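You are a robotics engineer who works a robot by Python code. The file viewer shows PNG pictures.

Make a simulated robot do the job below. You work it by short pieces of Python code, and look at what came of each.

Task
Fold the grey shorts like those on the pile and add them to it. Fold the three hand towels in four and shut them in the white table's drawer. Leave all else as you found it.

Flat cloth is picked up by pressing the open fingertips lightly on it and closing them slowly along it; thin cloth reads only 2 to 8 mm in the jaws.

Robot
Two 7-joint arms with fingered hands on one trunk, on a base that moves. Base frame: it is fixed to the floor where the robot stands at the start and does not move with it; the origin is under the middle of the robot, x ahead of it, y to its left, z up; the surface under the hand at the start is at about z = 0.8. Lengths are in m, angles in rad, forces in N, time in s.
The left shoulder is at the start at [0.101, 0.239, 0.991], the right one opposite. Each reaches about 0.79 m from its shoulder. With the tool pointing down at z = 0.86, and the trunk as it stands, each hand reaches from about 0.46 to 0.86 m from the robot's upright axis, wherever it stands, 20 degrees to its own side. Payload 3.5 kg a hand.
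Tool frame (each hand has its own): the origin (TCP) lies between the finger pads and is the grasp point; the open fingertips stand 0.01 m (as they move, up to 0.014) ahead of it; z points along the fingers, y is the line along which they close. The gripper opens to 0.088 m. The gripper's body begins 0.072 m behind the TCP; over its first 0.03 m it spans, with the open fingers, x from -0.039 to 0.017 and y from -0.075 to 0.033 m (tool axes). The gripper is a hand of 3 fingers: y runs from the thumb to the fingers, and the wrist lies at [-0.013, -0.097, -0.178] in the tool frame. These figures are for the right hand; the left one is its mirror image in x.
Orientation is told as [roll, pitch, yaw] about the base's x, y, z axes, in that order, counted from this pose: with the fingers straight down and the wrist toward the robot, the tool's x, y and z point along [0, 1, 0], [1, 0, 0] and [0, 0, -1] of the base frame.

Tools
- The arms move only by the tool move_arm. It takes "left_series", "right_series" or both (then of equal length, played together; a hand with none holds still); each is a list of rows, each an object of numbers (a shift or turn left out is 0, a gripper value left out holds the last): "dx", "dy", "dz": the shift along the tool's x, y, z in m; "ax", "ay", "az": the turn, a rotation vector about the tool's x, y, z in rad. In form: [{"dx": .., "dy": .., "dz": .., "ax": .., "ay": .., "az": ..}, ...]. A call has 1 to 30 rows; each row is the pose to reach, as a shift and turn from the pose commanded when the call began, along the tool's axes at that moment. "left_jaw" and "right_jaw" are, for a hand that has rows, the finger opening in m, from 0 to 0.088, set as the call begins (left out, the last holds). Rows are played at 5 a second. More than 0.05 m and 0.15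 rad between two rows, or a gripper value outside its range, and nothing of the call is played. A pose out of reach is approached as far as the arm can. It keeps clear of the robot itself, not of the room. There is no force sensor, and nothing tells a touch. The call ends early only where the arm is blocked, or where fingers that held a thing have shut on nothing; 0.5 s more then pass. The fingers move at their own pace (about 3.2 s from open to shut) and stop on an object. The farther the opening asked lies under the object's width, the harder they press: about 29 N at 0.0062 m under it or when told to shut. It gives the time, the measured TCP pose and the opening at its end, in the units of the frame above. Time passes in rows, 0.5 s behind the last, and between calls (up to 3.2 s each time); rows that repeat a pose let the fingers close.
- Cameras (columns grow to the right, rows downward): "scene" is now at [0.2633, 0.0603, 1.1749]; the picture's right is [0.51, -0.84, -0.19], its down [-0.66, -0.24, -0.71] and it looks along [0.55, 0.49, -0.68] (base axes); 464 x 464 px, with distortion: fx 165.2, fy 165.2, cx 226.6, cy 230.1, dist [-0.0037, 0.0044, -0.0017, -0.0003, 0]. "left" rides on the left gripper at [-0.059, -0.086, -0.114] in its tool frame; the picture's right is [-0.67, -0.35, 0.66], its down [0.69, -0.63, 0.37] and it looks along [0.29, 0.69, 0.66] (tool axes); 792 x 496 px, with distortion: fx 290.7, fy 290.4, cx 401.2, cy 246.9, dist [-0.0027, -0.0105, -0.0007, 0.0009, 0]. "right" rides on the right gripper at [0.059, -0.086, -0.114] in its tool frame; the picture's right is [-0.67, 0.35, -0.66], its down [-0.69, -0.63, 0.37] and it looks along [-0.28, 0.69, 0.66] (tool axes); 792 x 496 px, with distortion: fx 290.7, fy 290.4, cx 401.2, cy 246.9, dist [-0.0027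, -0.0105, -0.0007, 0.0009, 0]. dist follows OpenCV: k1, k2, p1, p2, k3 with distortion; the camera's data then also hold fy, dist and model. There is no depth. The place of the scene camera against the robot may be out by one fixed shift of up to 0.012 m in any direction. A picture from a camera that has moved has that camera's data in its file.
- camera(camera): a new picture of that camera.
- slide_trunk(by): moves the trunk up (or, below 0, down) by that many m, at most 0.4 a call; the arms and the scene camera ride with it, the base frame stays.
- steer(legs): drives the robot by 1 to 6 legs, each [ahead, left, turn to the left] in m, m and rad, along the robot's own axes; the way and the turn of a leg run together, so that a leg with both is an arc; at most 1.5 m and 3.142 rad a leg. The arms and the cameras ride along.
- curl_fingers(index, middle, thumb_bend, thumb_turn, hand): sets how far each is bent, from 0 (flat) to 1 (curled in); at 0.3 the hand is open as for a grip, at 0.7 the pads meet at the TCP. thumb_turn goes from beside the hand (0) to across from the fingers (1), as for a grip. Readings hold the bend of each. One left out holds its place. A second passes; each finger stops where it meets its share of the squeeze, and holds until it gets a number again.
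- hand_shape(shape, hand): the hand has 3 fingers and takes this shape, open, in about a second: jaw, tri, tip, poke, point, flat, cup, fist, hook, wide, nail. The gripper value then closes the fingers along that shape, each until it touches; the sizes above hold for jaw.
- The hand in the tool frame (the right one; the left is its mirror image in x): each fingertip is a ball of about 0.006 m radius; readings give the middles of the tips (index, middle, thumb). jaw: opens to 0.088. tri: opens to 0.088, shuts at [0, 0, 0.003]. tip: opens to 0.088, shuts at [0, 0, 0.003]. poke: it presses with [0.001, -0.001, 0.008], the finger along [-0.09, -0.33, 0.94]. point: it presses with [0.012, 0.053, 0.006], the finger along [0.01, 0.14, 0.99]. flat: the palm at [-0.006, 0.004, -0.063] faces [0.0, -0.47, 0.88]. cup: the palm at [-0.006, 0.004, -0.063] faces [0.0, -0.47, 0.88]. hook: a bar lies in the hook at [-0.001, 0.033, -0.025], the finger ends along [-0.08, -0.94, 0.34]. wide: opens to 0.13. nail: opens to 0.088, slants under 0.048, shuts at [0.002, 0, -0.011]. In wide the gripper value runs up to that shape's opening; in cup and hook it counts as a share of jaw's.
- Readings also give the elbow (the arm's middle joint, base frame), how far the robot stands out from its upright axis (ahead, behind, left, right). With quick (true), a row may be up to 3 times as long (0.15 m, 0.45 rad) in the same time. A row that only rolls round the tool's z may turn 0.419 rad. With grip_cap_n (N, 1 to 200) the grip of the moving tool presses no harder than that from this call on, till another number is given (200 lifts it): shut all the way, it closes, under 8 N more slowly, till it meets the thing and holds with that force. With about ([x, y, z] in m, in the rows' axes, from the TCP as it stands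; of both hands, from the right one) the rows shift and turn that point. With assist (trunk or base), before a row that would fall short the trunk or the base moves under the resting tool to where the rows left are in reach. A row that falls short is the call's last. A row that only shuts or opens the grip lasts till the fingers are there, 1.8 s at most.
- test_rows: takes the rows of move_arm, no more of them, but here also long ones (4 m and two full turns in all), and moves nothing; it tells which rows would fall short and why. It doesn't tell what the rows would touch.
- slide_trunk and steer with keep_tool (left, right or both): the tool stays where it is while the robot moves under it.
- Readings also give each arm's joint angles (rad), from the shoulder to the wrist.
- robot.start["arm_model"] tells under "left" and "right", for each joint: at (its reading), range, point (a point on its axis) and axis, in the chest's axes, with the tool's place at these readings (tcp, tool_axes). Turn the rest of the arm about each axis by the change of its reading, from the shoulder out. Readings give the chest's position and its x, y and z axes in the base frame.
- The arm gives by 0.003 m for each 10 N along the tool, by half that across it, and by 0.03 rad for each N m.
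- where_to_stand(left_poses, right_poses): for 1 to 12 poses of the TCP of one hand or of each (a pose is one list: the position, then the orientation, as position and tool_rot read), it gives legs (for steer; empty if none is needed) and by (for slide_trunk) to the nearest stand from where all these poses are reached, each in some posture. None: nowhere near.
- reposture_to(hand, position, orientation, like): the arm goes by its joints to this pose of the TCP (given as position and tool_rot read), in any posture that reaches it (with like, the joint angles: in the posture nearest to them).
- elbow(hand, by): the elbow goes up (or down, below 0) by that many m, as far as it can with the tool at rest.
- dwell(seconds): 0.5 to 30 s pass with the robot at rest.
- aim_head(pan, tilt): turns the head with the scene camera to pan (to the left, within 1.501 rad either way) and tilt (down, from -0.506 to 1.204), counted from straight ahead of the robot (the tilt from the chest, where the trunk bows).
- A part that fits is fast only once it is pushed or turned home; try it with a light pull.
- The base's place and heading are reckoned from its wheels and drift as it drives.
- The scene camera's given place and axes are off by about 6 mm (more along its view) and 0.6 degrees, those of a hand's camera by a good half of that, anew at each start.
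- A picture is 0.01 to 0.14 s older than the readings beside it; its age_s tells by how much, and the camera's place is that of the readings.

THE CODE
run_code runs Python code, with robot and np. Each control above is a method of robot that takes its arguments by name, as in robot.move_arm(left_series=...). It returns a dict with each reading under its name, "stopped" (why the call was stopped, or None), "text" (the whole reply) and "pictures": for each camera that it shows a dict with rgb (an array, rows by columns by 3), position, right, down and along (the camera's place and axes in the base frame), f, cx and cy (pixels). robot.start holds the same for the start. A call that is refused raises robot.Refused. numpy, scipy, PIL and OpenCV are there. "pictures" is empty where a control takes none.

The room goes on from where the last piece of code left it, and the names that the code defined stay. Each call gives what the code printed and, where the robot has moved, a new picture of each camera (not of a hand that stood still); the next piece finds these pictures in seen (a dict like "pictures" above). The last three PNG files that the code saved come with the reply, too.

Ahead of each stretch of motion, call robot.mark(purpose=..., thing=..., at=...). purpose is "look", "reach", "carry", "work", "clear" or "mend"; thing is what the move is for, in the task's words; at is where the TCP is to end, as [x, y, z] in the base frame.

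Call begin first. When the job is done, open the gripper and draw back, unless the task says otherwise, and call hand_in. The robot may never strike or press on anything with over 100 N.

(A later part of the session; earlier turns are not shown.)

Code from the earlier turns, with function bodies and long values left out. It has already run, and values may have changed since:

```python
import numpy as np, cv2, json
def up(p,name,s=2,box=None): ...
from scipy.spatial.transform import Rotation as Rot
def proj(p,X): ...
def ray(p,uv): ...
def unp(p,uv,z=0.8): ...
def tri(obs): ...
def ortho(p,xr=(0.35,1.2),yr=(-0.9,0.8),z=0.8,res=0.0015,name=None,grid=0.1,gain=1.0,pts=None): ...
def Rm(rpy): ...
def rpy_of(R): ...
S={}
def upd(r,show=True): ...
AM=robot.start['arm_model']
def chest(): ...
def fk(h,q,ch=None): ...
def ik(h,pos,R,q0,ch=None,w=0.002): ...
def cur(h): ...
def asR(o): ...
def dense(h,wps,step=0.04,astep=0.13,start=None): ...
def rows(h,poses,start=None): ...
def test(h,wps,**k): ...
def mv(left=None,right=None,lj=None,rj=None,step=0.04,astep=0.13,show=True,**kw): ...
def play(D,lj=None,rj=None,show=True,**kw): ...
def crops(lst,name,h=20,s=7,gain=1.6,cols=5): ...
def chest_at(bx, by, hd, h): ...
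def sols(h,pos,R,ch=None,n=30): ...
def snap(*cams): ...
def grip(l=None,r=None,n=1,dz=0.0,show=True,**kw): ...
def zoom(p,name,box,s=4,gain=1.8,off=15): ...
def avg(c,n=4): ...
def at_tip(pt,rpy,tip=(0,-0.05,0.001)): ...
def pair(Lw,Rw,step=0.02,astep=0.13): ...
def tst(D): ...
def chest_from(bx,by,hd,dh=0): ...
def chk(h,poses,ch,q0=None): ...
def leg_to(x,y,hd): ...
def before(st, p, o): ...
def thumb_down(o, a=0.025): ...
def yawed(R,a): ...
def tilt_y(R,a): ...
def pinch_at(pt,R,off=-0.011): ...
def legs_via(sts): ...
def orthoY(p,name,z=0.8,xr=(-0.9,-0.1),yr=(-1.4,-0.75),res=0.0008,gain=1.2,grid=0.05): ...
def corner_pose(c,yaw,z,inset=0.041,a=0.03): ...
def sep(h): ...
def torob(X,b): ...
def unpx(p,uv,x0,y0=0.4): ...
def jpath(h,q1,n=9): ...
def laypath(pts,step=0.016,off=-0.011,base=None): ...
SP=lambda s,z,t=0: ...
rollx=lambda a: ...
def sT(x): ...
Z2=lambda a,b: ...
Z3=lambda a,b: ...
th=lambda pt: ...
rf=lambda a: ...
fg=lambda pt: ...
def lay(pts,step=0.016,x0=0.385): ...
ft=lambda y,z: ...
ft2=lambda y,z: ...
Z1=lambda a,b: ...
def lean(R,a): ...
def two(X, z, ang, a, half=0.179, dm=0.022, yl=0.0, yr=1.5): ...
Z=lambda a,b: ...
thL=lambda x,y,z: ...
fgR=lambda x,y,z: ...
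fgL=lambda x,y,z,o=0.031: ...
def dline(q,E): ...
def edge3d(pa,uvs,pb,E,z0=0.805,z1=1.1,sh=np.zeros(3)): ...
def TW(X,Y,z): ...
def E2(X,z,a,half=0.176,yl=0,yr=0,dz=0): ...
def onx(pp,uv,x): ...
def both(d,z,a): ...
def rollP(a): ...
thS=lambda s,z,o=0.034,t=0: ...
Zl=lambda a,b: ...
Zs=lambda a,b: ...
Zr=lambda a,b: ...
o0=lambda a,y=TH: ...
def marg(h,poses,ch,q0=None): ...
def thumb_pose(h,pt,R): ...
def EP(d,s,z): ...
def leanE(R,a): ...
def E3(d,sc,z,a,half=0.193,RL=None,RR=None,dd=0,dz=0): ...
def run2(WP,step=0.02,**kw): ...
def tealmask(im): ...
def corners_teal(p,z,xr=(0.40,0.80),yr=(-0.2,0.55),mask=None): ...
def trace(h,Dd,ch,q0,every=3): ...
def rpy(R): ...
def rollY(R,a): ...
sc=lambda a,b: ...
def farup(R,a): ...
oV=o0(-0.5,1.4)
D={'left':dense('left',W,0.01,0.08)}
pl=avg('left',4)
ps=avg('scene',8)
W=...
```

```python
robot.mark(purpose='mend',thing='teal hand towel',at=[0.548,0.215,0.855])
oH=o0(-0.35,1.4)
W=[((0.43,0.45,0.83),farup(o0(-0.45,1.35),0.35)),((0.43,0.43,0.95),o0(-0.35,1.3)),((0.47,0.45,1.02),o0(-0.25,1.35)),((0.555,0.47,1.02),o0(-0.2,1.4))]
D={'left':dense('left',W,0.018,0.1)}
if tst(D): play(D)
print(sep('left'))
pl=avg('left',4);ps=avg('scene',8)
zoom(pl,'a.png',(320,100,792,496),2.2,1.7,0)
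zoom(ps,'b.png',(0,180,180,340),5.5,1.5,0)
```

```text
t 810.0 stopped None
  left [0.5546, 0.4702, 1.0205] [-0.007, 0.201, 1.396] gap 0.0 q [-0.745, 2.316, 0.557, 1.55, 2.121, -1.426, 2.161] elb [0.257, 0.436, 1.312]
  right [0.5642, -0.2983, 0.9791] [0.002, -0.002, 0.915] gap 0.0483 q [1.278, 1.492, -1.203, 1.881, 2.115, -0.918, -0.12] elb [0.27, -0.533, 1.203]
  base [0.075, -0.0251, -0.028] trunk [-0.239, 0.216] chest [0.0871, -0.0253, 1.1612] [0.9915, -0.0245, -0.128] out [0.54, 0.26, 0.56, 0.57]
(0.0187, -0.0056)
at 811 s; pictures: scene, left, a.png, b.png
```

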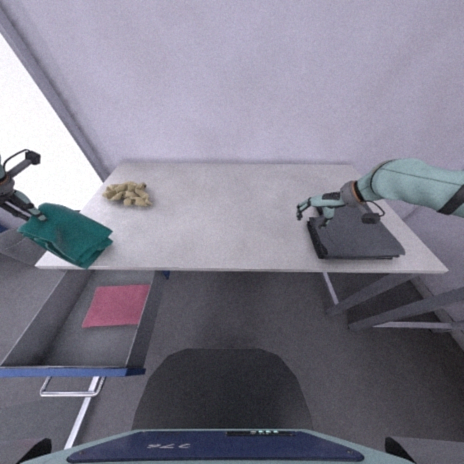

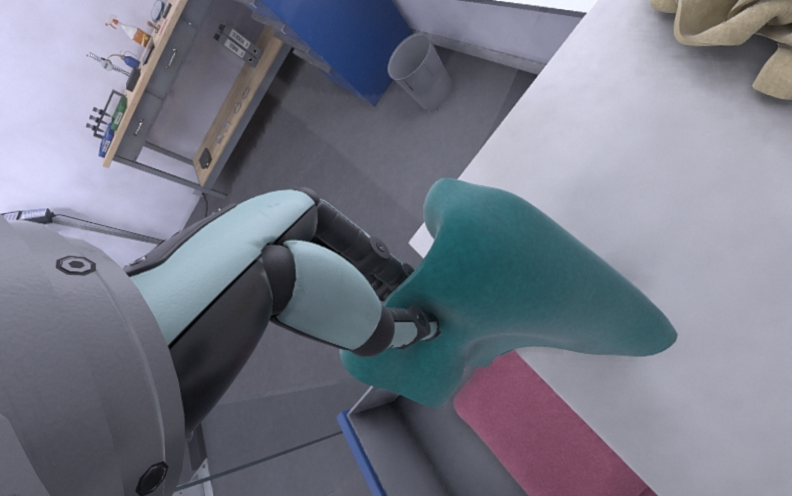

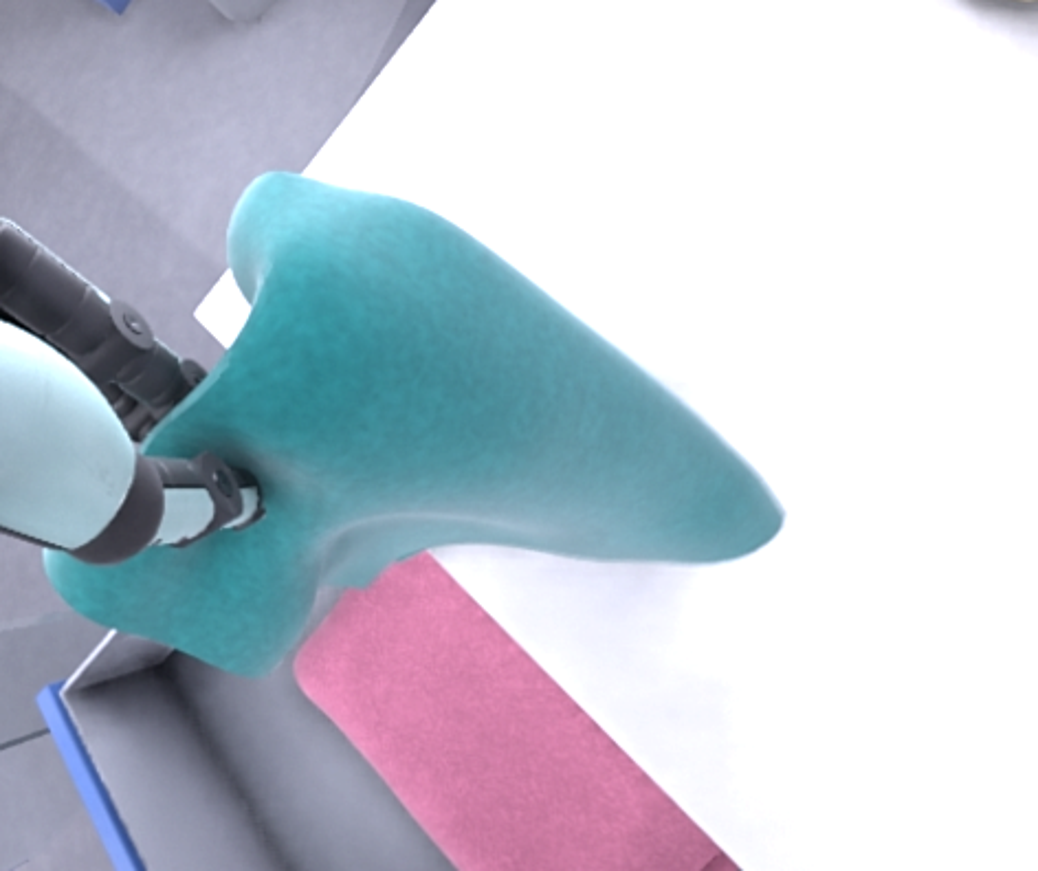

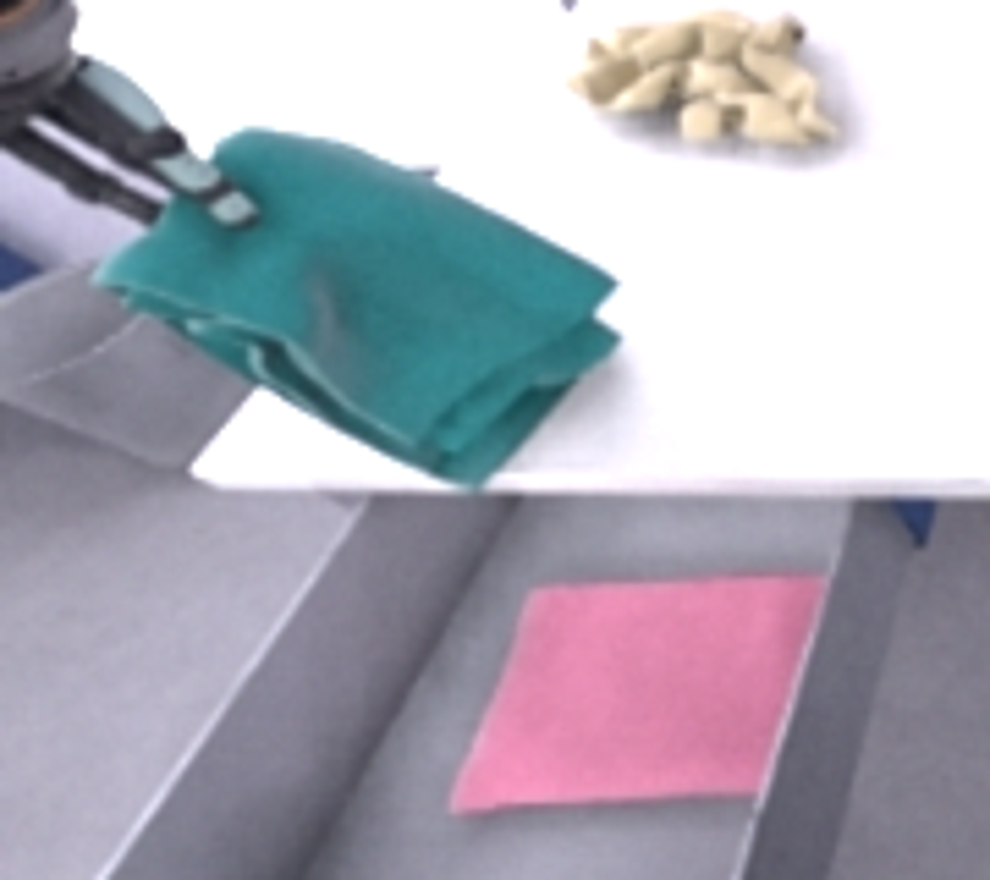

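```python
W=[((0.545,0.40,1.005),o0(-0.2,1.42)),((0.54,0.32,0.96),o0(-0.2,1.42)),((0.54,0.255,0.90),o0(-0.15,1.42)),((0.54,0.22,0.858),o0(-0.1,1.42))]
D={'left':dense('left',W,0.018,0.1)}
if tst(D): play(D)
pl=avg('left',4);ps=avg('scene',8)
ortho(ps,(0.42,0.75),(0.1,0.6),0.81,0.0005,'b.png',grid=0.05,gain=1.4)
```

```text
left hand would fall short: row 14, 15, 16, 17, 18, 19, 20 (row 14: joint 1, 2 at its end (1 is at the shoulder); short by 0.016 m and 0.017 rad; another posture of the arm reaches the last pose; with assist the robot looks for a place from which the rows are in reach)
left fingertips at the last pose, as now bent (base frame): [[0.545, 0.222, 0.853], [0.533, 0.225, 0.853], [0.537, 0.205, 0.856]]
at 811 s; pictures: scene, b.png
```

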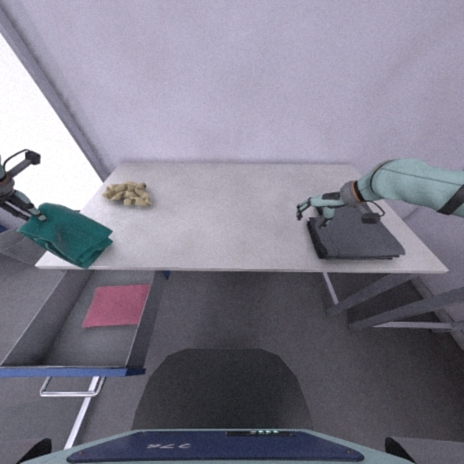

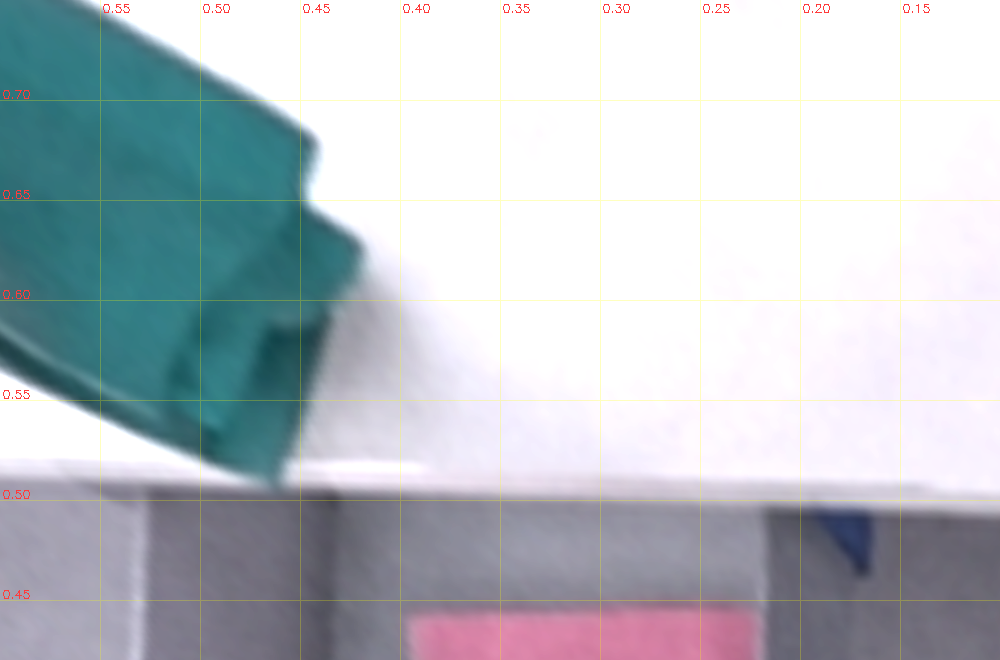

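```python
def tq(h,W,step=0.025,astep=0.15):
    Dd=dense(h,W,step,astep);n=len(Dd);idx=sorted(set(np.linspace(0,n-1,min(n,30)).round().astype(int)))
    t=robot.test_rows(**{h+'_series':rows(h,[Dd[i] for i in idx])});return n,t['text'].split('\n')[0][:200]
for a,yu,ye,ze in [(-0.5,1.42,0.22,0.858),(-0.5,1.2,0.22,0.858),(-0.2,1.0,0.22,0.858),(-0.6,1.42,0.25,0.87),(-0.35,1.42,0.22,0.858)]:
    W=[((0.545,0.40,1.005),o0((a-0.2)/2,yu)),((0.54,0.32,0.96),o0(a,yu)),((0.54,ye+0.035,0.90),o0(a,yu)),((0.54,ye,ze),o0(a,yu))]
    print(a,yu,tq('left',W))
p,R=cur('left')
for s in sols('left',(0.55,0.44,1.02),o0(-0.3,1.4),chest(),n=16)[:6]: print(s)
```

```text
-0.5 1.42 (14, 'left hand would fall short: row 11, 12, 13, 14 (row 11: joint 1, 2 at its end (1 is at the shoulder); short by 0.009 m and 0.0 rad; another posture of the arm reaches the last pose; with assist the ro')
-0.5 1.2 (14, 'left hand would fall short: row 11, 12, 13, 14 (row 11: joint 1, 2 at its end (1 is at the shoulder); short by 0.008 m and 0.0 rad; another posture of the arm reaches the last pose; with assist the ro')
-0.2 1.0 (14, 'left hand would fall short: row 11, 12, 13, 14 (row 11: joint 1, 2 at its end (1 is at the shoulder); short by 0.022 m and 0.0 rad; another posture of the arm reaches the last pose; with assist the ro')
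-0.6 1.42 (12, 'left hand would fall short: row 11, 12 (row 11: joint 1, 2 at its end (1 is at the shoulder); short by 0.007 m and 0.0 rad; another posture of the arm reaches the last pose; with assist the robot look')
-0.35 1.42 (14, 'left hand would fall short: row 10, 11, 12, 13, 14 (row 10: joint 1, 2 at its end (1 is at the shoulder); short by 0.004 m and 0.0 rad; another posture of the arm reaches the last pose; with assist th')
(0.46, [1.41, 0.06, 1.28, 1.7, -0.5, -2.2, 0.86], [0.44, 0.17, 1.08])
(0.43, [1.72, 0.02, 1.67, 1.7, -1.02, -1.72, 0.56], [0.44, 0.13, 1.16])
(0.42, [1.59, 0.02, 1.51, 1.7, -0.83, -1.9, 0.66], [0.44, 0.14, 1.13])
(0.37, [1.03, 1.59, -0.79, 1.69, -2.49, 2.09, -2.07], [0.26, 0.49, 1.2])
(0.33, [0.74, 1.39, -0.3, 1.67, 2.12, -2.5, 2.68], [0.27, 0.49, 1.14])
(0.05, [1.14, 0.19, 0.95, 1.69, 0.92, 2.81, 2.13], [0.41, 0.23, 1.02])
at 811 s; pictures: scene
```

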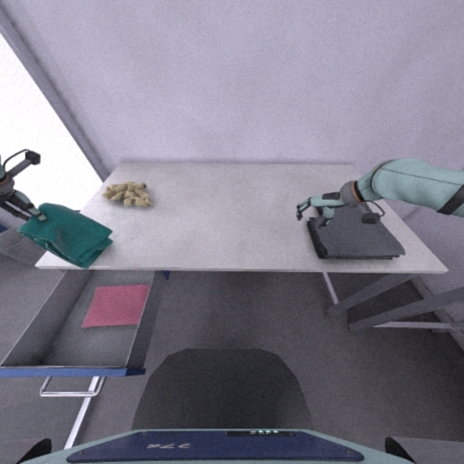

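```python
W=[((0.542,0.40,1.005),o0(-0.25,1.42)),((0.537,0.33,0.965),o0(-0.3,1.42)),((0.535,0.275,0.925),o0(-0.3,1.42))]
W2=[((0.535,0.265,0.925),o0(-0.3,1.42),0.002),((0.535,0.235,0.97),o0(-0.2,1.3),0.02)]
D={'left':dense('left',W,0.016,0.1)}
print(tq('left',W+[w[:2] for w in W2]))
if tst({'left':dense('left',W+W2,0.02)}):
    play(D,show=False)
    play({'left':dense('left',W2)},lj=0.05,grip_cap_n=200)
pl=avg('left',4);ps=avg('scene',8)
ortho(ps,(0.42,0.75),(0.1,0.6),0.81,0.0005,'b.png',grid=0.05,gain=1.4)
```

```text
(14, 'left hand would fall short: row 11, 12, 13, 14 (row 11: joint 1, 2 at its end (1 is at the shoulder); short by 0.006 m and 0.0 rad; another posture of the arm reaches the last pose; with assist the ro')
left hand would fall short: row 18, 19, 20, 21 (row 18: joint 1, 2 at its end (1 is at the shoulder); short by 0.004 m and 0.0 rad; another posture of the arm reaches the last pose; with assist the robot looks for a place from which the rows are in reach)
left fingertips at the last pose, as now bent (base frame): [[0.541, 0.235, 0.964], [0.528, 0.24, 0.964], [0.53, 0.22, 0.969]]
at 811 s; pictures: scene, b.png
```

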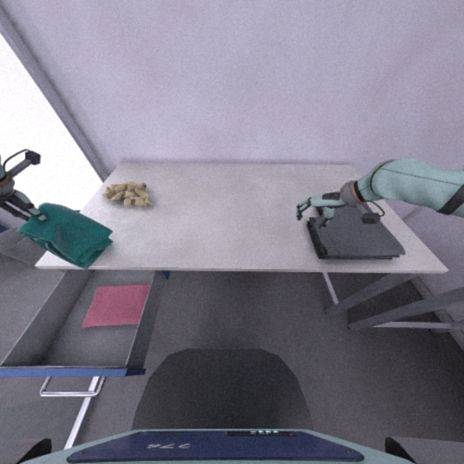

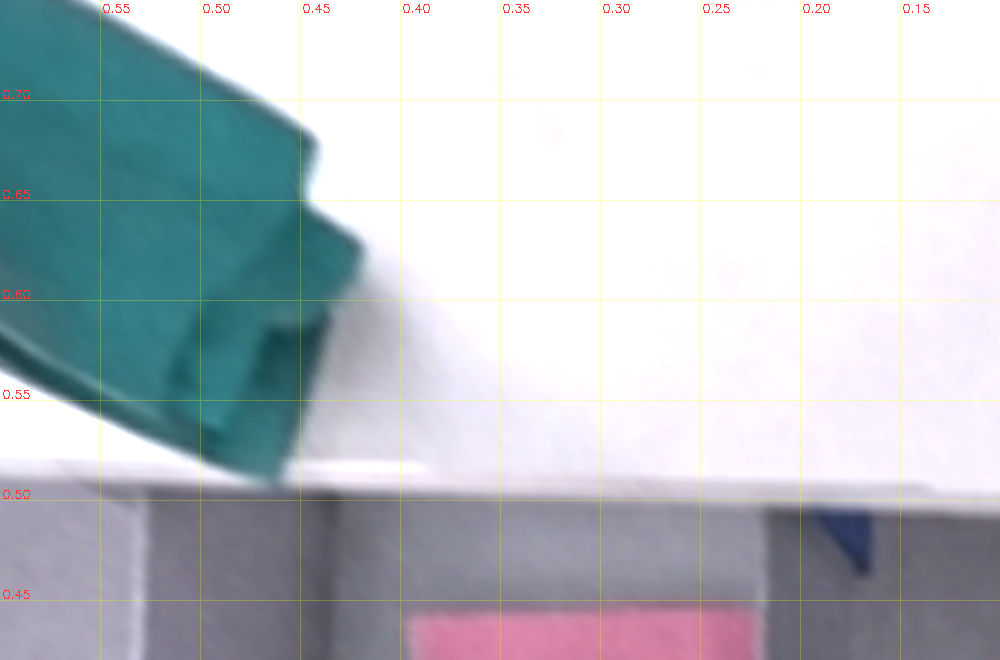

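```python
for pos,a,yu in [((0.55,0.46,1.03),-0.5,1.3),((0.55,0.46,1.03),-0.4,1.2)]:
    qt,e,aa=ik('left',np.array(pos),o0(a,yu),np.array([0.5,1.5,-0.3,1.67,2.12,-2.2,2.4]),chest());print(qt.round(2),round(e,4))
    jpath('left',qt,7)
    W=[((0.542,0.39,1.005),o0(a,yu)),((0.537,0.32,0.96),o0(a,yu)),((0.535,0.255,0.90),o0(a,yu)),((0.535,0.225,0.865),o0(a,yu))]
    trace('left',dense('left',W,0.03,start=(np.array(pos),o0(a,yu))),chest(),qt,3)
```

```text
[ 0.77  1.45 -0.32  1.47  2.2  -2.33  2.31] 0.0
   [0.55 0.47 1.02] z [-0.  -0.2 -1. ] elb [0.26 0.43 1.31] wr [0.53 0.41 1.22]
   [0.52 0.52 1.06] z [ 0.  -0.2 -1. ] elb [0.22 0.46 1.31] wr [0.5  0.46 1.26]
   [0.5  0.55 1.07] z [ 0.1 -0.2 -1. ] elb [0.19 0.48 1.28] wr [0.47 0.5  1.27]
   [0.49 0.56 1.06] z [ 0.1 -0.3 -0.9] elb [0.18 0.5  1.25] wr [0.46 0.52 1.26]
   [0.49 0.54 1.05] z [ 0.  -0.4 -0.9] elb [0.19 0.51 1.21] wr [0.47 0.53 1.25]
   [0.51 0.51 1.03] z [-0.  -0.5 -0.9] elb [0.22 0.5  1.18] wr [0.5  0.51 1.23]
   [0.55 0.46 1.03] z [-0.1 -0.5 -0.9] elb [0.26 0.49 1.15] wr [0.54 0.46 1.23]
   [0.547 0.437 1.022] 0.0 m0.56 [ 0.76  1.45 -0.34  1.56  2.21 -2.31  2.39] [0.26 0.49 1.15]
   [0.54  0.367 0.99 ] 0.0 m0.40 [ 0.77  1.4  -0.43  1.76  2.18 -2.26  2.6 ] [0.27 0.48 1.14]
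   [0.536 0.298 0.94 ] 0.0 m0.21 [ 0.79  1.26 -0.54  1.89  2.07 -2.23  2.79] [0.29 0.47 1.1 ]
   [0.535 0.24  0.883] 0.0 m0.09 [ 0.78  1.08 -0.65  1.9   1.91 -2.21  2.91] [0.31 0.44 1.06]
   [0.535 0.225 0.865] 0.0 m0.07 [ 0.77  1.02 -0.68  1.89  1.85 -2.2   2.93] [0.32 0.43 1.05]
min marg 0.07 maxerr 0.000
[ 0.74  1.44 -0.28  1.55  2.1  -2.31  2.24] 0.0
   [0.55 0.47 1.02] z [-0.  -0.2 -1. ] elb [0.26 0.43 1.31] wr [0.53 0.41 1.22]
   [0.52 0.52 1.06] z [ 0.  -0.2 -1. ] elb [0.22 0.46 1.31] wr [0.5  0.46 1.25]
   [0.5  0.55 1.07] z [ 0.  -0.2 -1. ] elb [0.19 0.48 1.28] wr [0.47 0.49 1.27]
   [0.49 0.55 1.06] z [ 0.  -0.3 -1. ] elb [0.18 0.5  1.25] wr [0.46 0.51 1.26]
   [0.49 0.54 1.04] z [ 0.  -0.3 -0.9] elb [0.19 0.51 1.21] wr [0.47 0.51 1.24]
   [0.51 0.51 1.03] z [-0.1 -0.4 -0.9] elb [0.21 0.5  1.17] wr [0.5  0.49 1.23]
   [0.55 0.46 1.03] z [-0.1 -0.4 -0.9] elb [0.26 0.49 1.15] wr [0.53 0.45 1.23]
   [0.547 0.437 1.022] 0.0 m0.57 [ 0.73  1.44 -0.31  1.63  2.11 -2.3   2.32] [0.26 0.49 1.15]
   [0.54  0.367 0.99 ] 0.0 m0.44 [ 0.77  1.39 -0.43  1.82  2.1  -2.28  2.56] [0.27 0.48 1.14]
   [0.536 0.298 0.94 ] 0.0 m0.23 [ 0.81  1.25 -0.57  1.93  2.01 -2.28  2.77] [0.3  0.47 1.1 ]
   [0.535 0.24  0.883] 0.0 m0.10 [ 0.81  1.06 -0.69  1.94  1.86 -2.28  2.9 ] [0.32 0.43 1.06]
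   [0.535 0.225 0.865] 0.0 m0.08 [ 0.8   1.01 -0.72  1.92  1.8  -2.27  2.92] [0.32 0.42 1.05]
min marg 0.08 maxerr 0.000
at 811 s; pictures: none, as the robot has not moved
```

```python
W=[((0.552,0.53,1.035),o0(-0.3,1.42)),((0.545,0.47,1.005),o0(-0.35,1.42)),((0.54,0.40,0.965),o0(-0.4,1.42)),((0.54,0.34,0.915),o0(-0.45,1.42)),((0.54,0.318,0.89),o0(-0.45,1.42))]
W2=[((0.54,0.31,0.893),o0(-0.45,1.42),0.002),((0.54,0.30,0.96),o0(-0.4,1.3),0.02)]
print(tq('left',W+[w[:2] for w in W2],0.02))
if tst({'left':dense('left',W+W2,0.02)}):
    play({'left':dense('left',W,0.018,0.1)},show=False)
    play({'left':dense('left',W2)},lj=0.05,grip_cap_n=200)
pl=avg('left',4);ps=avg('scene',8)
ortho(ps,(0.42,0.75),(0.15,0.65),0.81,0.0005,'b.png',grid=0.05,gain=1.4)
```

```text
(24, 'every row is in reach')
t 818.2 stopped None
  left [0.5404, 0.2998, 0.9604] [0.0, 0.407, 1.3] gap 0.0513 q [-0.89, 2.498, 0.724, 1.792, 2.183, -1.248, 2.367] elb [0.3019, 0.399, 1.313]
  right [0.5639, -0.2988, 0.9793] [0.002, -0.002, 0.913] gap 0.0483 q [1.278, 1.492, -1.203, 1.881, 2.115, -0.918, -0.12] elb [0.27, -0.533, 1.203]
  base [0.075, -0.0251, -0.028] trunk [-0.239, 0.216] chest [0.0868, -0.0258, 1.1613] [0.9915, -0.0244, -0.1277] out [0.54, 0.26, 0.51, 0.57]
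at 818 s; pictures: scene, left, b.png
```

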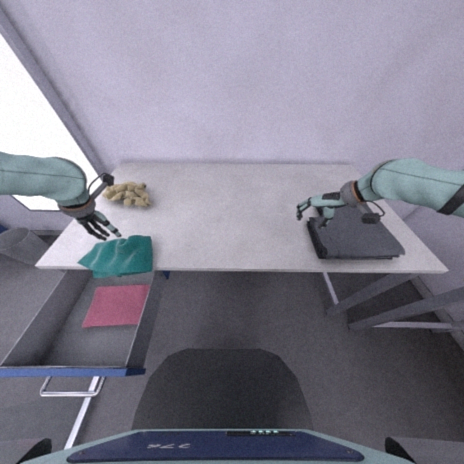

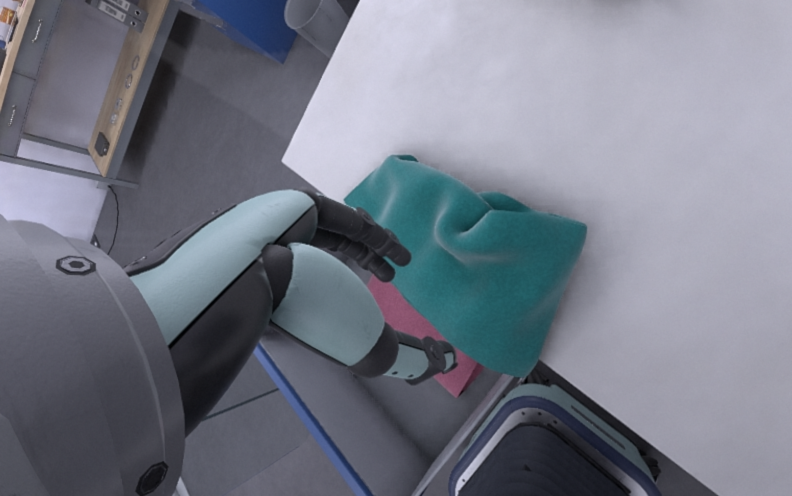

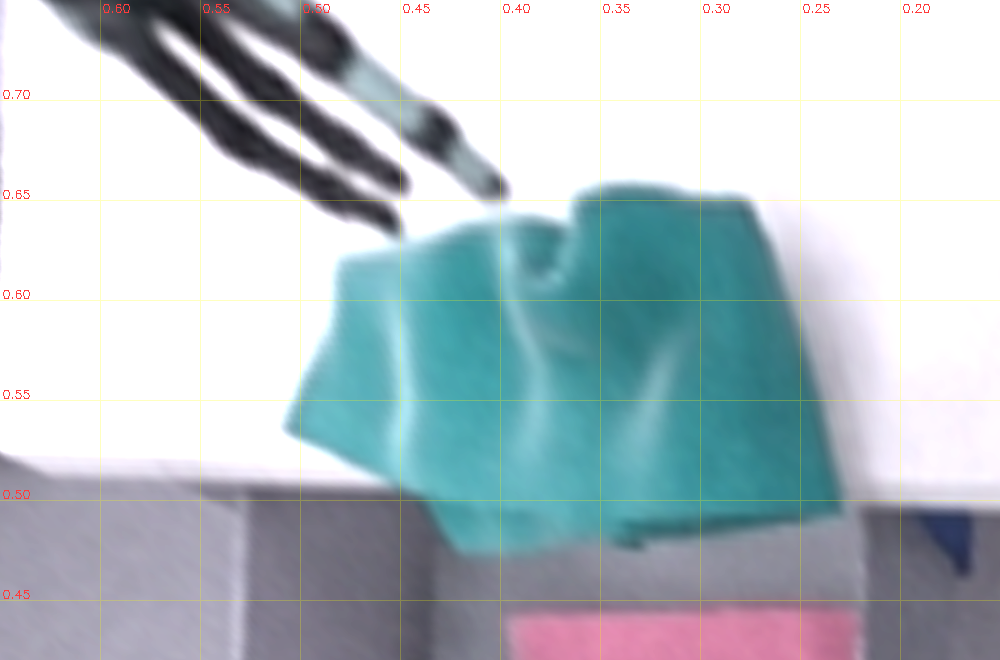

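```python
ps=avg('scene',4); pl=avg('left',3)
zoom(ps,'/tmp/s.png',(0,0,464,464),2)
ortho(ps,(0.40,1.15),(0.0,0.75),0.805,0.001,'/tmp/o.png',grid=0.05)
zoom(pl,'/tmp/l.png',(0,0,792,496),1.5)
print(cur('left'),cur('right'))
```

```text
<lambda> (a, y=-0.05)
(array([0.5404, 0.2998, 0.9604]), array([[-0.96355819,  0.24564752, -0.10589106],
       [ 0.26749883,  0.88484755, -0.38143046],
       [ 0.        , -0.39585618, -0.91831252]])) (array([ 0.5639, -0.2988,  0.9793]), array([[-7.91342284e-01,  6.11373257e-01, -3.59936088e-04],
       [ 6.11370092e-01,  7.91339839e-01,  2.80542677e-03],
       [ 1.99999467e-03,  1.99999867e-03, -9.99996000e-01]]))
at 818 s; pictures: s.png, o.png, l.png
```

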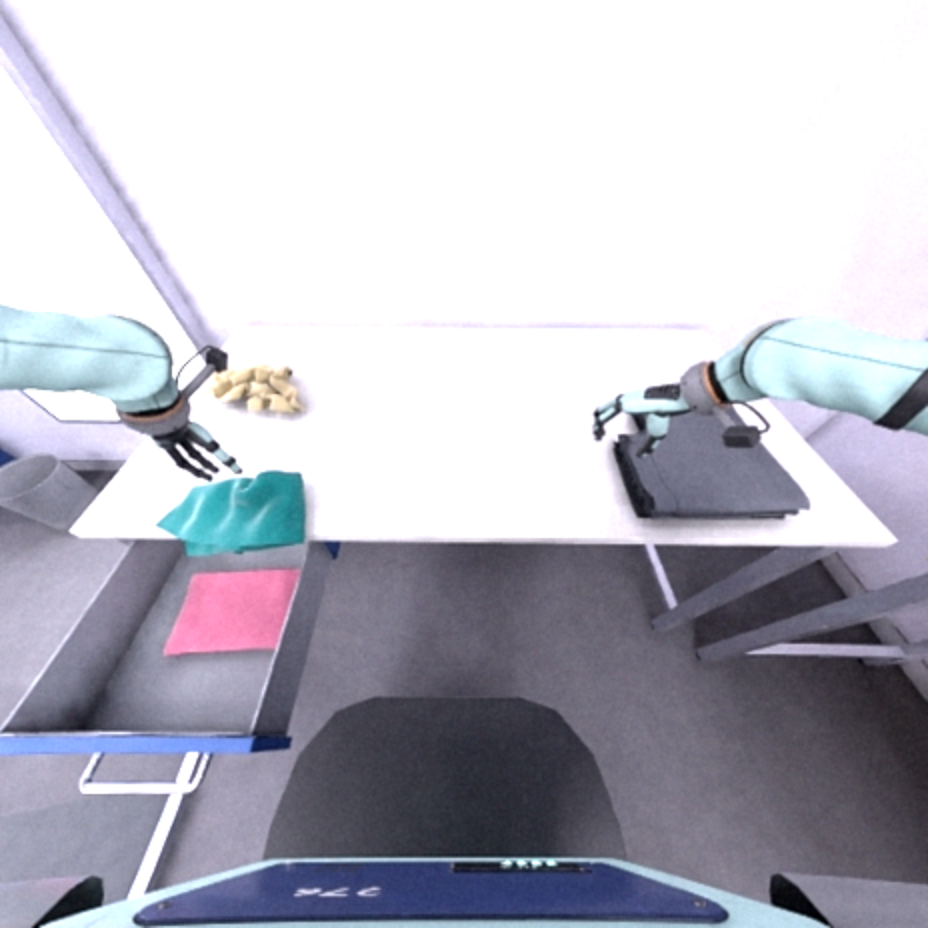

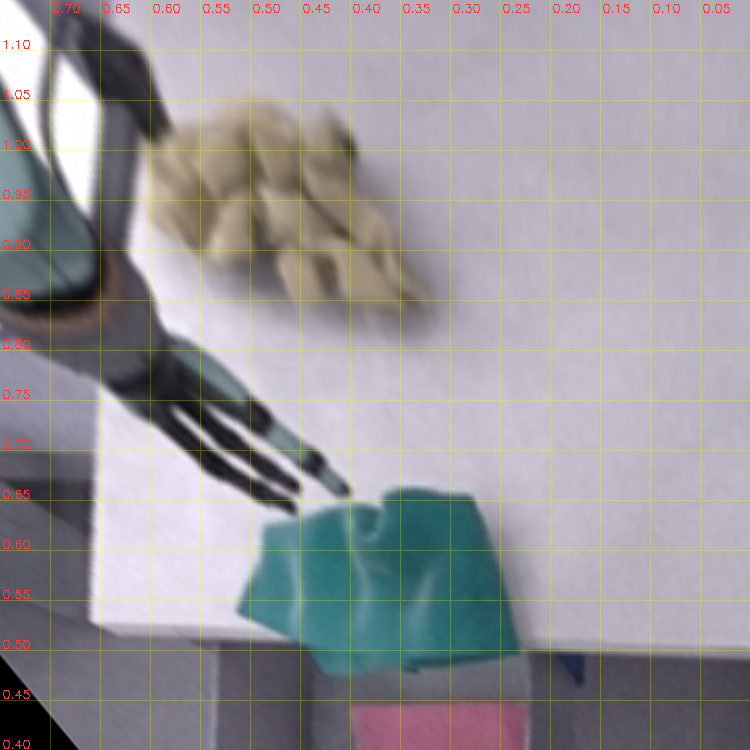

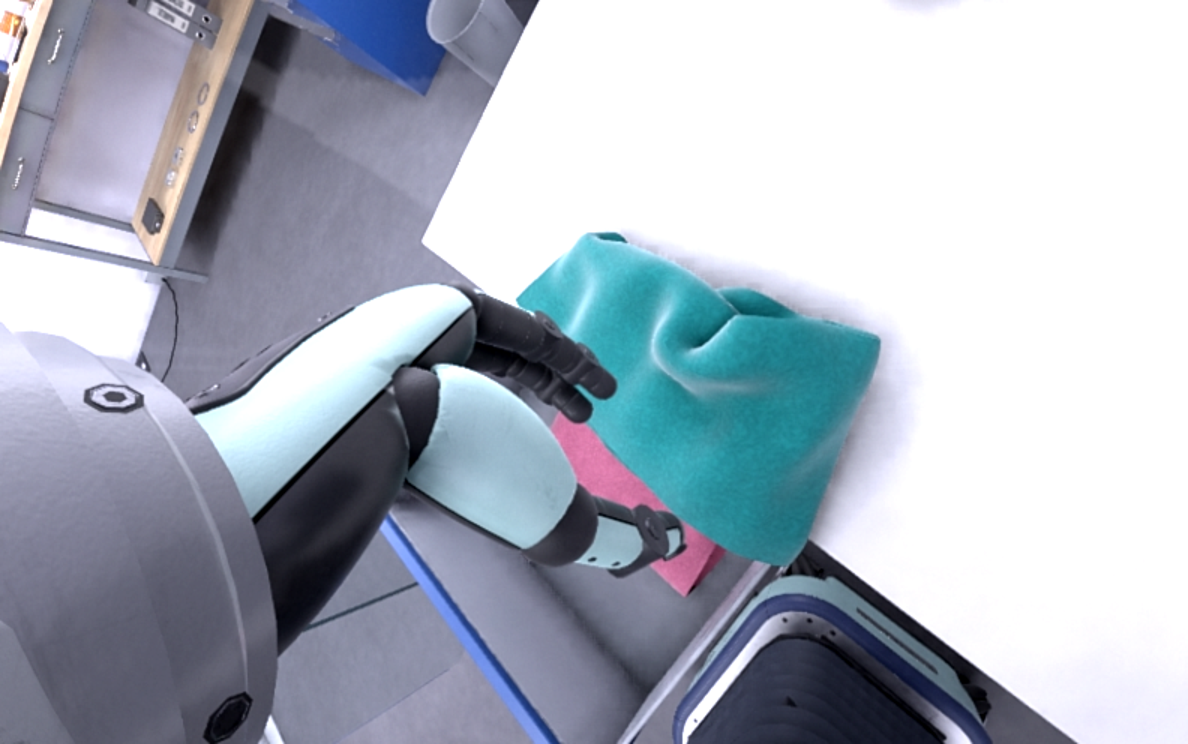

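```python
zoom(pl,'/tmp/l2.png',(320,130,620,420),4,gain=1.3,off=0)
ps=avg('scene',8)
zoom(ps,'/tmp/s2.png',(60,220,170,300),9,gain=1.5,off=0)
```

```text
at 818 s; pictures: l2.png, s2.png
```

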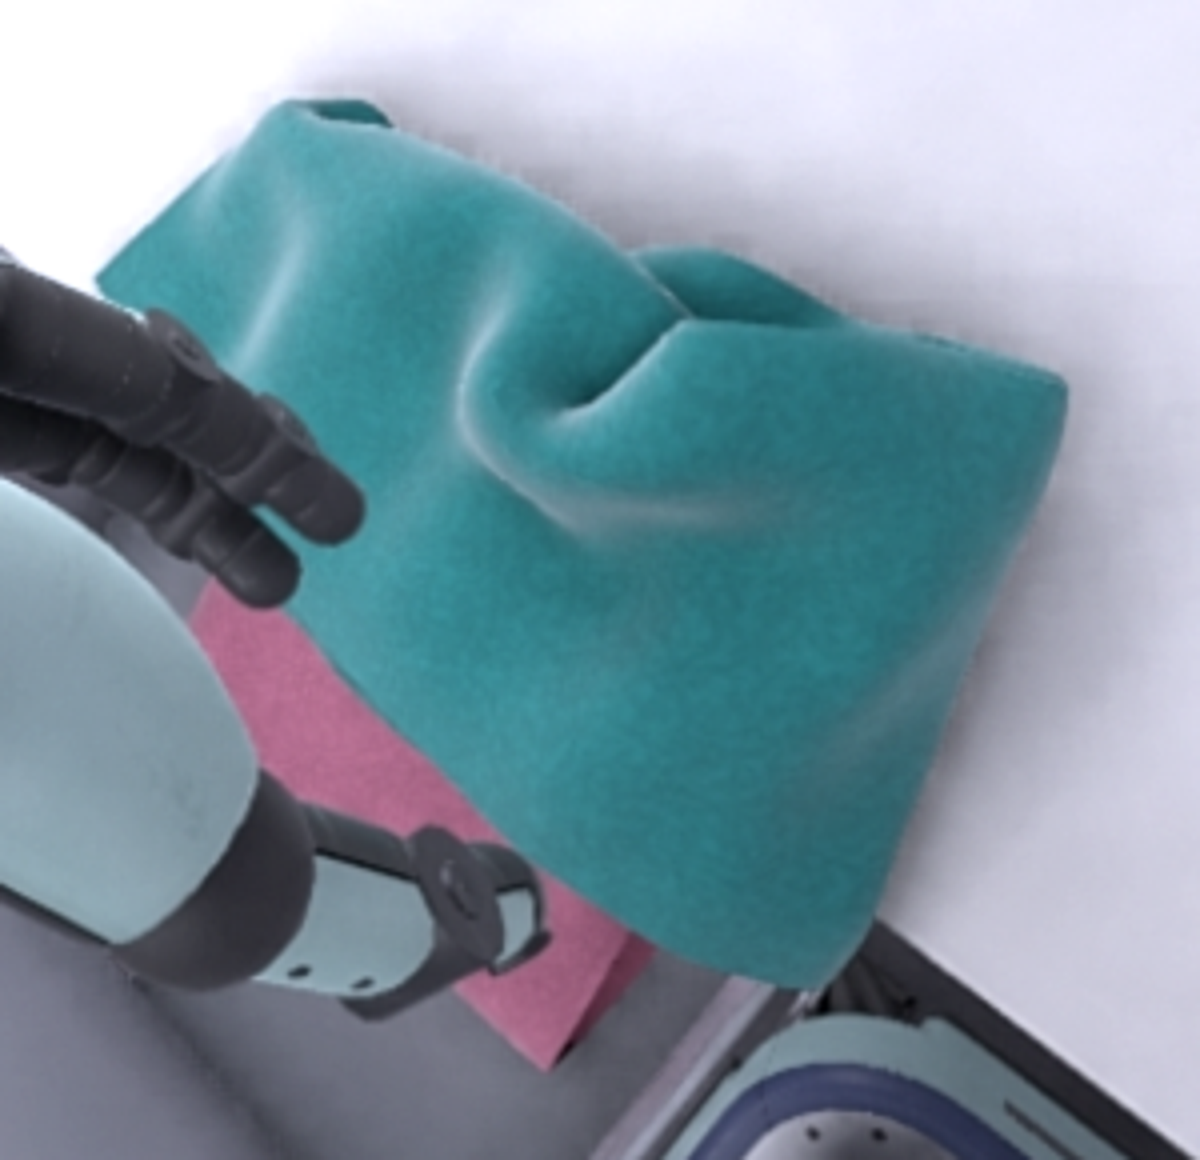

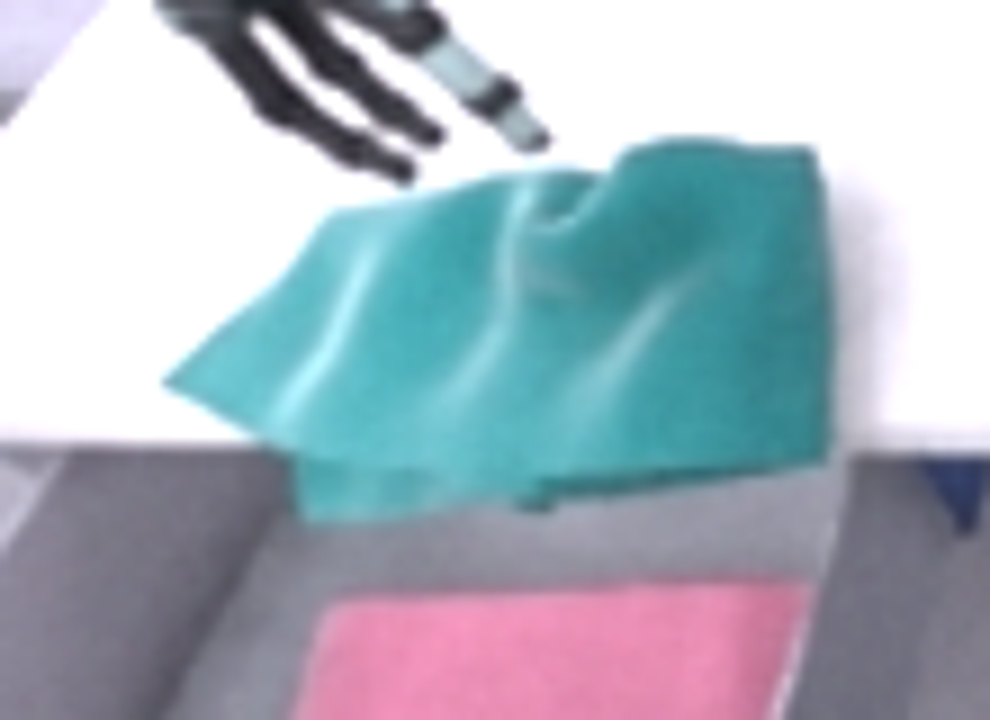

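```python
print(tri([(pl,(343.5,199.7)),(ps,(77.7,262.0))]) if True else '')
for z in (0.80,0.81,0.82,0.83): print(z,unp(pl,(343.5,199.7),z).round(3),unp(ps,(77.7,262.0),z).round(3),unp(ps,(60+303/9-.5,220+522/9-.5),z).round(3))
```

```text
(array([0.5372, 0.5077, 0.8062]), [0.0019, 0.0019])
0.8 [[0.537 0.511 0.8  ]] [[0.541 0.516 0.8  ]] [[0.478 0.43  0.8  ]]
0.81 [[0.538 0.502 0.81 ]] [[0.535 0.506 0.81 ]] [[0.474 0.421 0.81 ]]
0.82 [[0.54  0.493 0.82 ]] [[0.53  0.497 0.82 ]] [[0.469 0.413 0.82 ]]
0.83 [[0.542 0.485 0.83 ]] [[0.524 0.487 0.83 ]] [[0.465 0.405 0.83 ]]
at 818 s; pictures: none, as the robot has not moved
```

```python
Rg=o0(1.0,-0.35)
P=np.array([0.43,0.435,0.865])
for s in sols('left',P,Rg,n=25)[:10]: print(s)
q1,e,a=ik('left',P,Rg,np.array([-0.6,0.5,0.1,1.9,0.2,0.5,0.05]));print(q1.round(2),e,a)
jpath('left',q1,13)
print(AM['left']['range'])
```

```text
(0.8, [-0.17, 1.6, -0.89, 1.71, 0.81, 1.47, -0.37], [0.13, 0.51, 1.14])
(0.59, [-0.56, 1.25, -0.15, 1.69, 0.49, 1.04, 0.02], [0.04, 0.49, 1.08])
(0.58, [-0.57, 1.04, 0.06, 1.68, 0.18, 0.89, 0.32], [0.01, 0.47, 1.04])
(0.49, [-0.18, 0.22, 0.86, 1.71, 2.37, -1.37, -1.1], [0.06, 0.3, 0.88])
(0.42, [0.2, 0.01, 1.36, 1.72, 2.24, -1.98, -0.74], [0.16, 0.24, 0.86])
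(0.41, [0.25, 0.0, 1.42, 1.72, 2.25, -2.07, -0.69], [0.18, 0.24, 0.86])
(0.41, [0.24, 0.01, 1.41, 1.72, 2.24, -2.05, -0.7], [0.17, 0.24, 0.86])
(0.4, [0.85, 1.62, -2.16, 1.71, 0.86, 1.88, -0.63], [0.21, 0.5, 1.17])
(0.38, [0.5, 1.66, -1.73, 1.72, -1.22, -1.73, -2.62], [0.19, 0.51, 1.16])
(0.36, [0.49, 0.0, 1.72, 1.72, 2.33, -2.5, -0.44], [0.24, 0.23, 0.87])
[-0.57  1.01  0.09  1.68  0.11  0.87  0.37] 1.2385201282411754e-05 5.5808933859247214e-05
   [0.54 0.3  0.96] z [-0.1 -0.4 -0.9] elb [0.3  0.4  1.31] wr [0.52 0.28 1.16]
   [0.56 0.34 0.97] z [ 0.  -0.4 -0.9] elb [0.28 0.42 1.31] wr [0.51 0.33 1.17]
   [0.57 0.38 0.98] z [ 0.1 -0.4 -0.9] elb [0.25 0.45 1.3 ] wr [0.49 0.38 1.16]
   [0.58 0.42 0.98] z [ 0.2 -0.4 -0.9] elb [0.22 0.47 1.28] wr [0.47 0.42 1.16]
   [0.58 0.45 0.98] z [ 0.3 -0.4 -0.9] elb [0.19 0.49 1.26] wr [0.45 0.46 1.14]
   [0.57 0.48 0.98] z [ 0.4 -0.4 -0.9] elb [0.16 0.5  1.24] wr [0.42 0.5  1.12]
   [0.55 0.51 0.97] z [ 0.4 -0.3 -0.8] elb [0.13 0.51 1.22] wr [0.39 0.52 1.1 ]
   [0.54 0.52 0.96] z [ 0.5 -0.3 -0.8] elb [0.11 0.51 1.19] wr [0.36 0.54 1.07]
   [0.52 0.52 0.95] z [ 0.6 -0.3 -0.8] elb [0.08 0.51 1.16] wr [0.34 0.55 1.03]
   [0.49 0.51 0.93] z [ 0.6 -0.3 -0.7] elb [0.06 0.51 1.13] wr [0.31 0.56 1.  ]
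   [0.47 0.5  0.9 ] z [ 0.7 -0.3 -0.7] elb [0.04 0.5  1.1 ] wr [0.28 0.55 0.96]
   [0.45 0.47 0.88] z [ 0.7 -0.3 -0.6] elb [0.02 0.48 1.07] wr [0.26 0.54 0.92]
   [0.43 0.43 0.87] z [ 0.8 -0.3 -0.5] elb [0.01 0.46 1.04] wr [0.24 0.52 0.88]
[[-1.15192, 2.96706], [-0.40143, 2.56563], [-2.56563, 2.56563], [0.03491, 2.51327], [-2.86234, 2.86234], [-2.86234, 2.86234], [-3.00197, 3.00197]]
at 818 s; pictures: none, as the robot has not moved
```

```python
robot.mark(purpose='reach',thing='teal hand towel',at=P.tolist())
r=upd(robot.reposture_to(hand='left',position=P.tolist(),orientation=list(map(float,rpy(Rg))),like=[float(x) for x in q1]))
pl=avg('left',3);ps=avg('scene',4)
zoom(pl,'/tmp/l.png',(0,0,792,496),1.6,gain=1.2,off=0)
zoom(ps,'/tmp/s2.png',(40,220,170,320),8,gain=1.5,off=0)
```

```text
t 821.0 stopped None
  left [0.4293, 0.4352, 0.8652] [0.0, -0.998, -0.351] gap 0.0513 q [-0.585, 1.004, 0.103, 1.7, 0.113, 0.866, 0.374] elb [0.007, 0.465, 1.037]
  right [0.564, -0.2981, 0.9794] [0.002, -0.002, 0.915] gap 0.0483 q [1.283, 1.489, -1.21, 1.876, 2.117, -0.918, -0.124] elb [0.272, -0.532, 1.203]
  base [0.075, -0.0251, -0.028] trunk [-0.239, 0.216] chest [0.0854, -0.0251, 1.1614] [0.9917, -0.0245, -0.1265] out [0.54, 0.26, 0.6, 0.57]
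at 821 s; pictures: scene, left, l.png, s2.png
```

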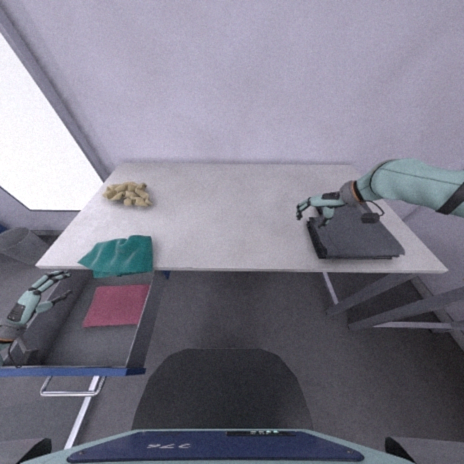

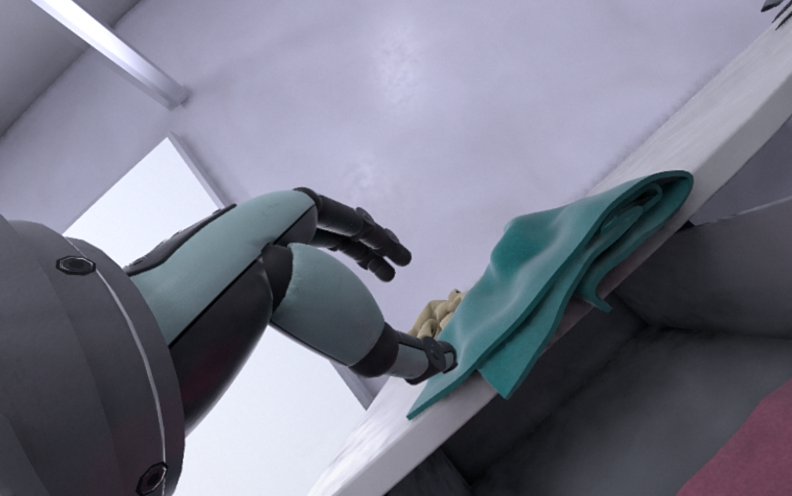

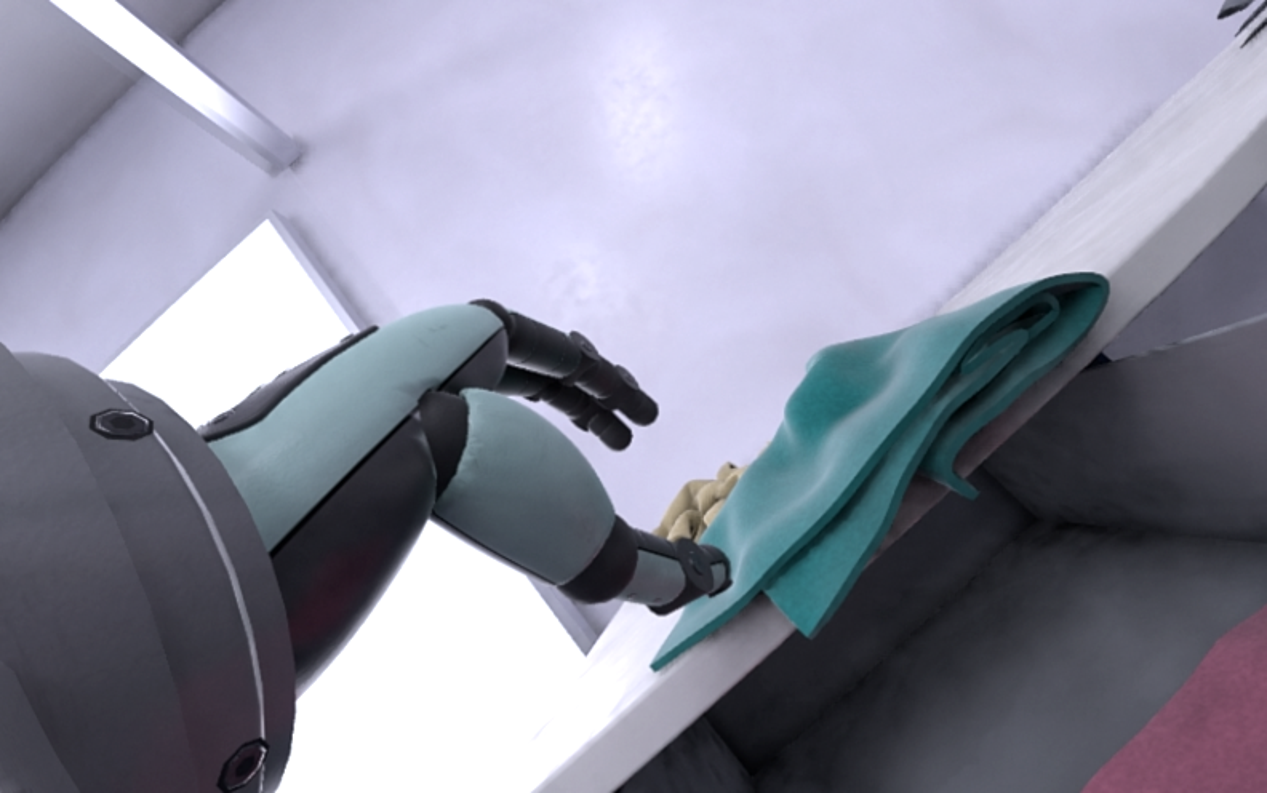

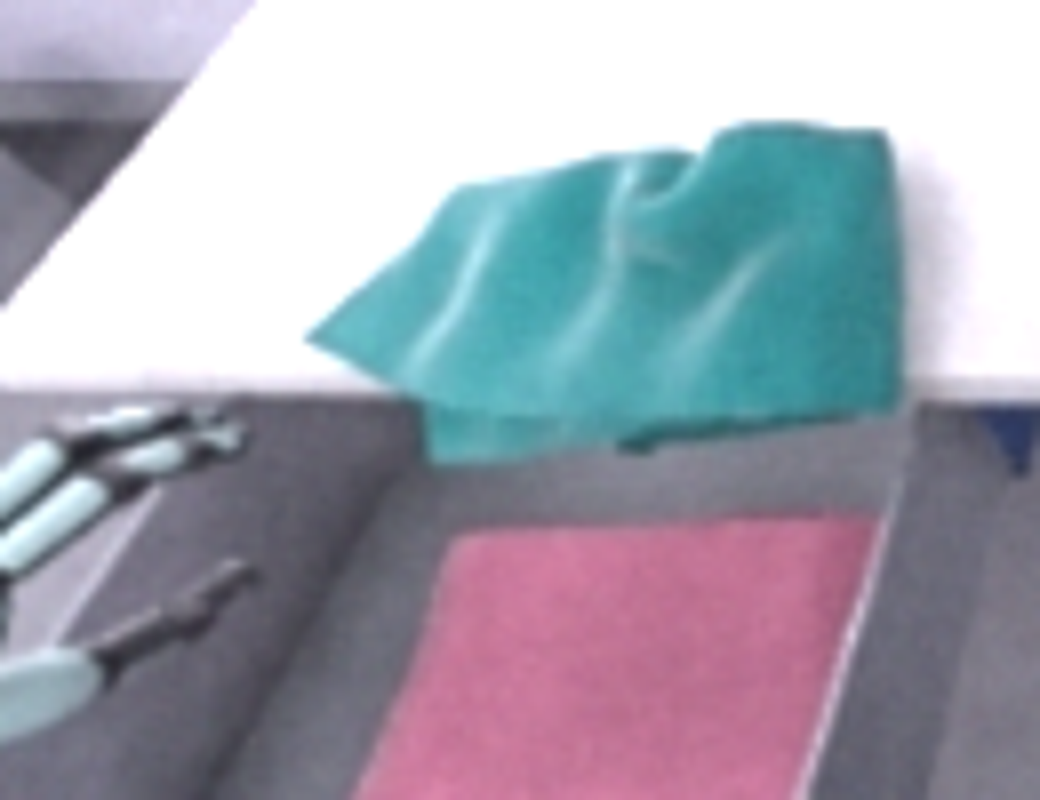

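```python
zoom(pl,'/tmp/l2.png',(400,150,720,430),4,gain=2.0,off=5)
print('L3',tri([(pl,(507.5,398)),(ps,(40+433/8-.5,220+464/8-.5))]))
print('L1',tri([(pl,(609,310)),(ps,(40+622/8-.5,220+450/8-.5))]))
print('L4',tri([(pl,(408,418)),(ps,(40+305/8-.5,220+340/8-.5))]))
print(S['left_fingertips'])
```

```text
L3 (array([0.4819, 0.4357, 0.7864]), [0.0036, 0.0036])
L1 (array([0.4831, 0.3513, 0.7863]), [0.007, 0.007])
L4 (array([0.5365, 0.5084, 0.8053]), [0.0027, 0.0027])
[[-0.0058, 0.031, 0.0034], [0.0106, 0.031, 0.004], [0.0, -0.032, 0.0029]]
at 821 s; pictures: l2.png
```

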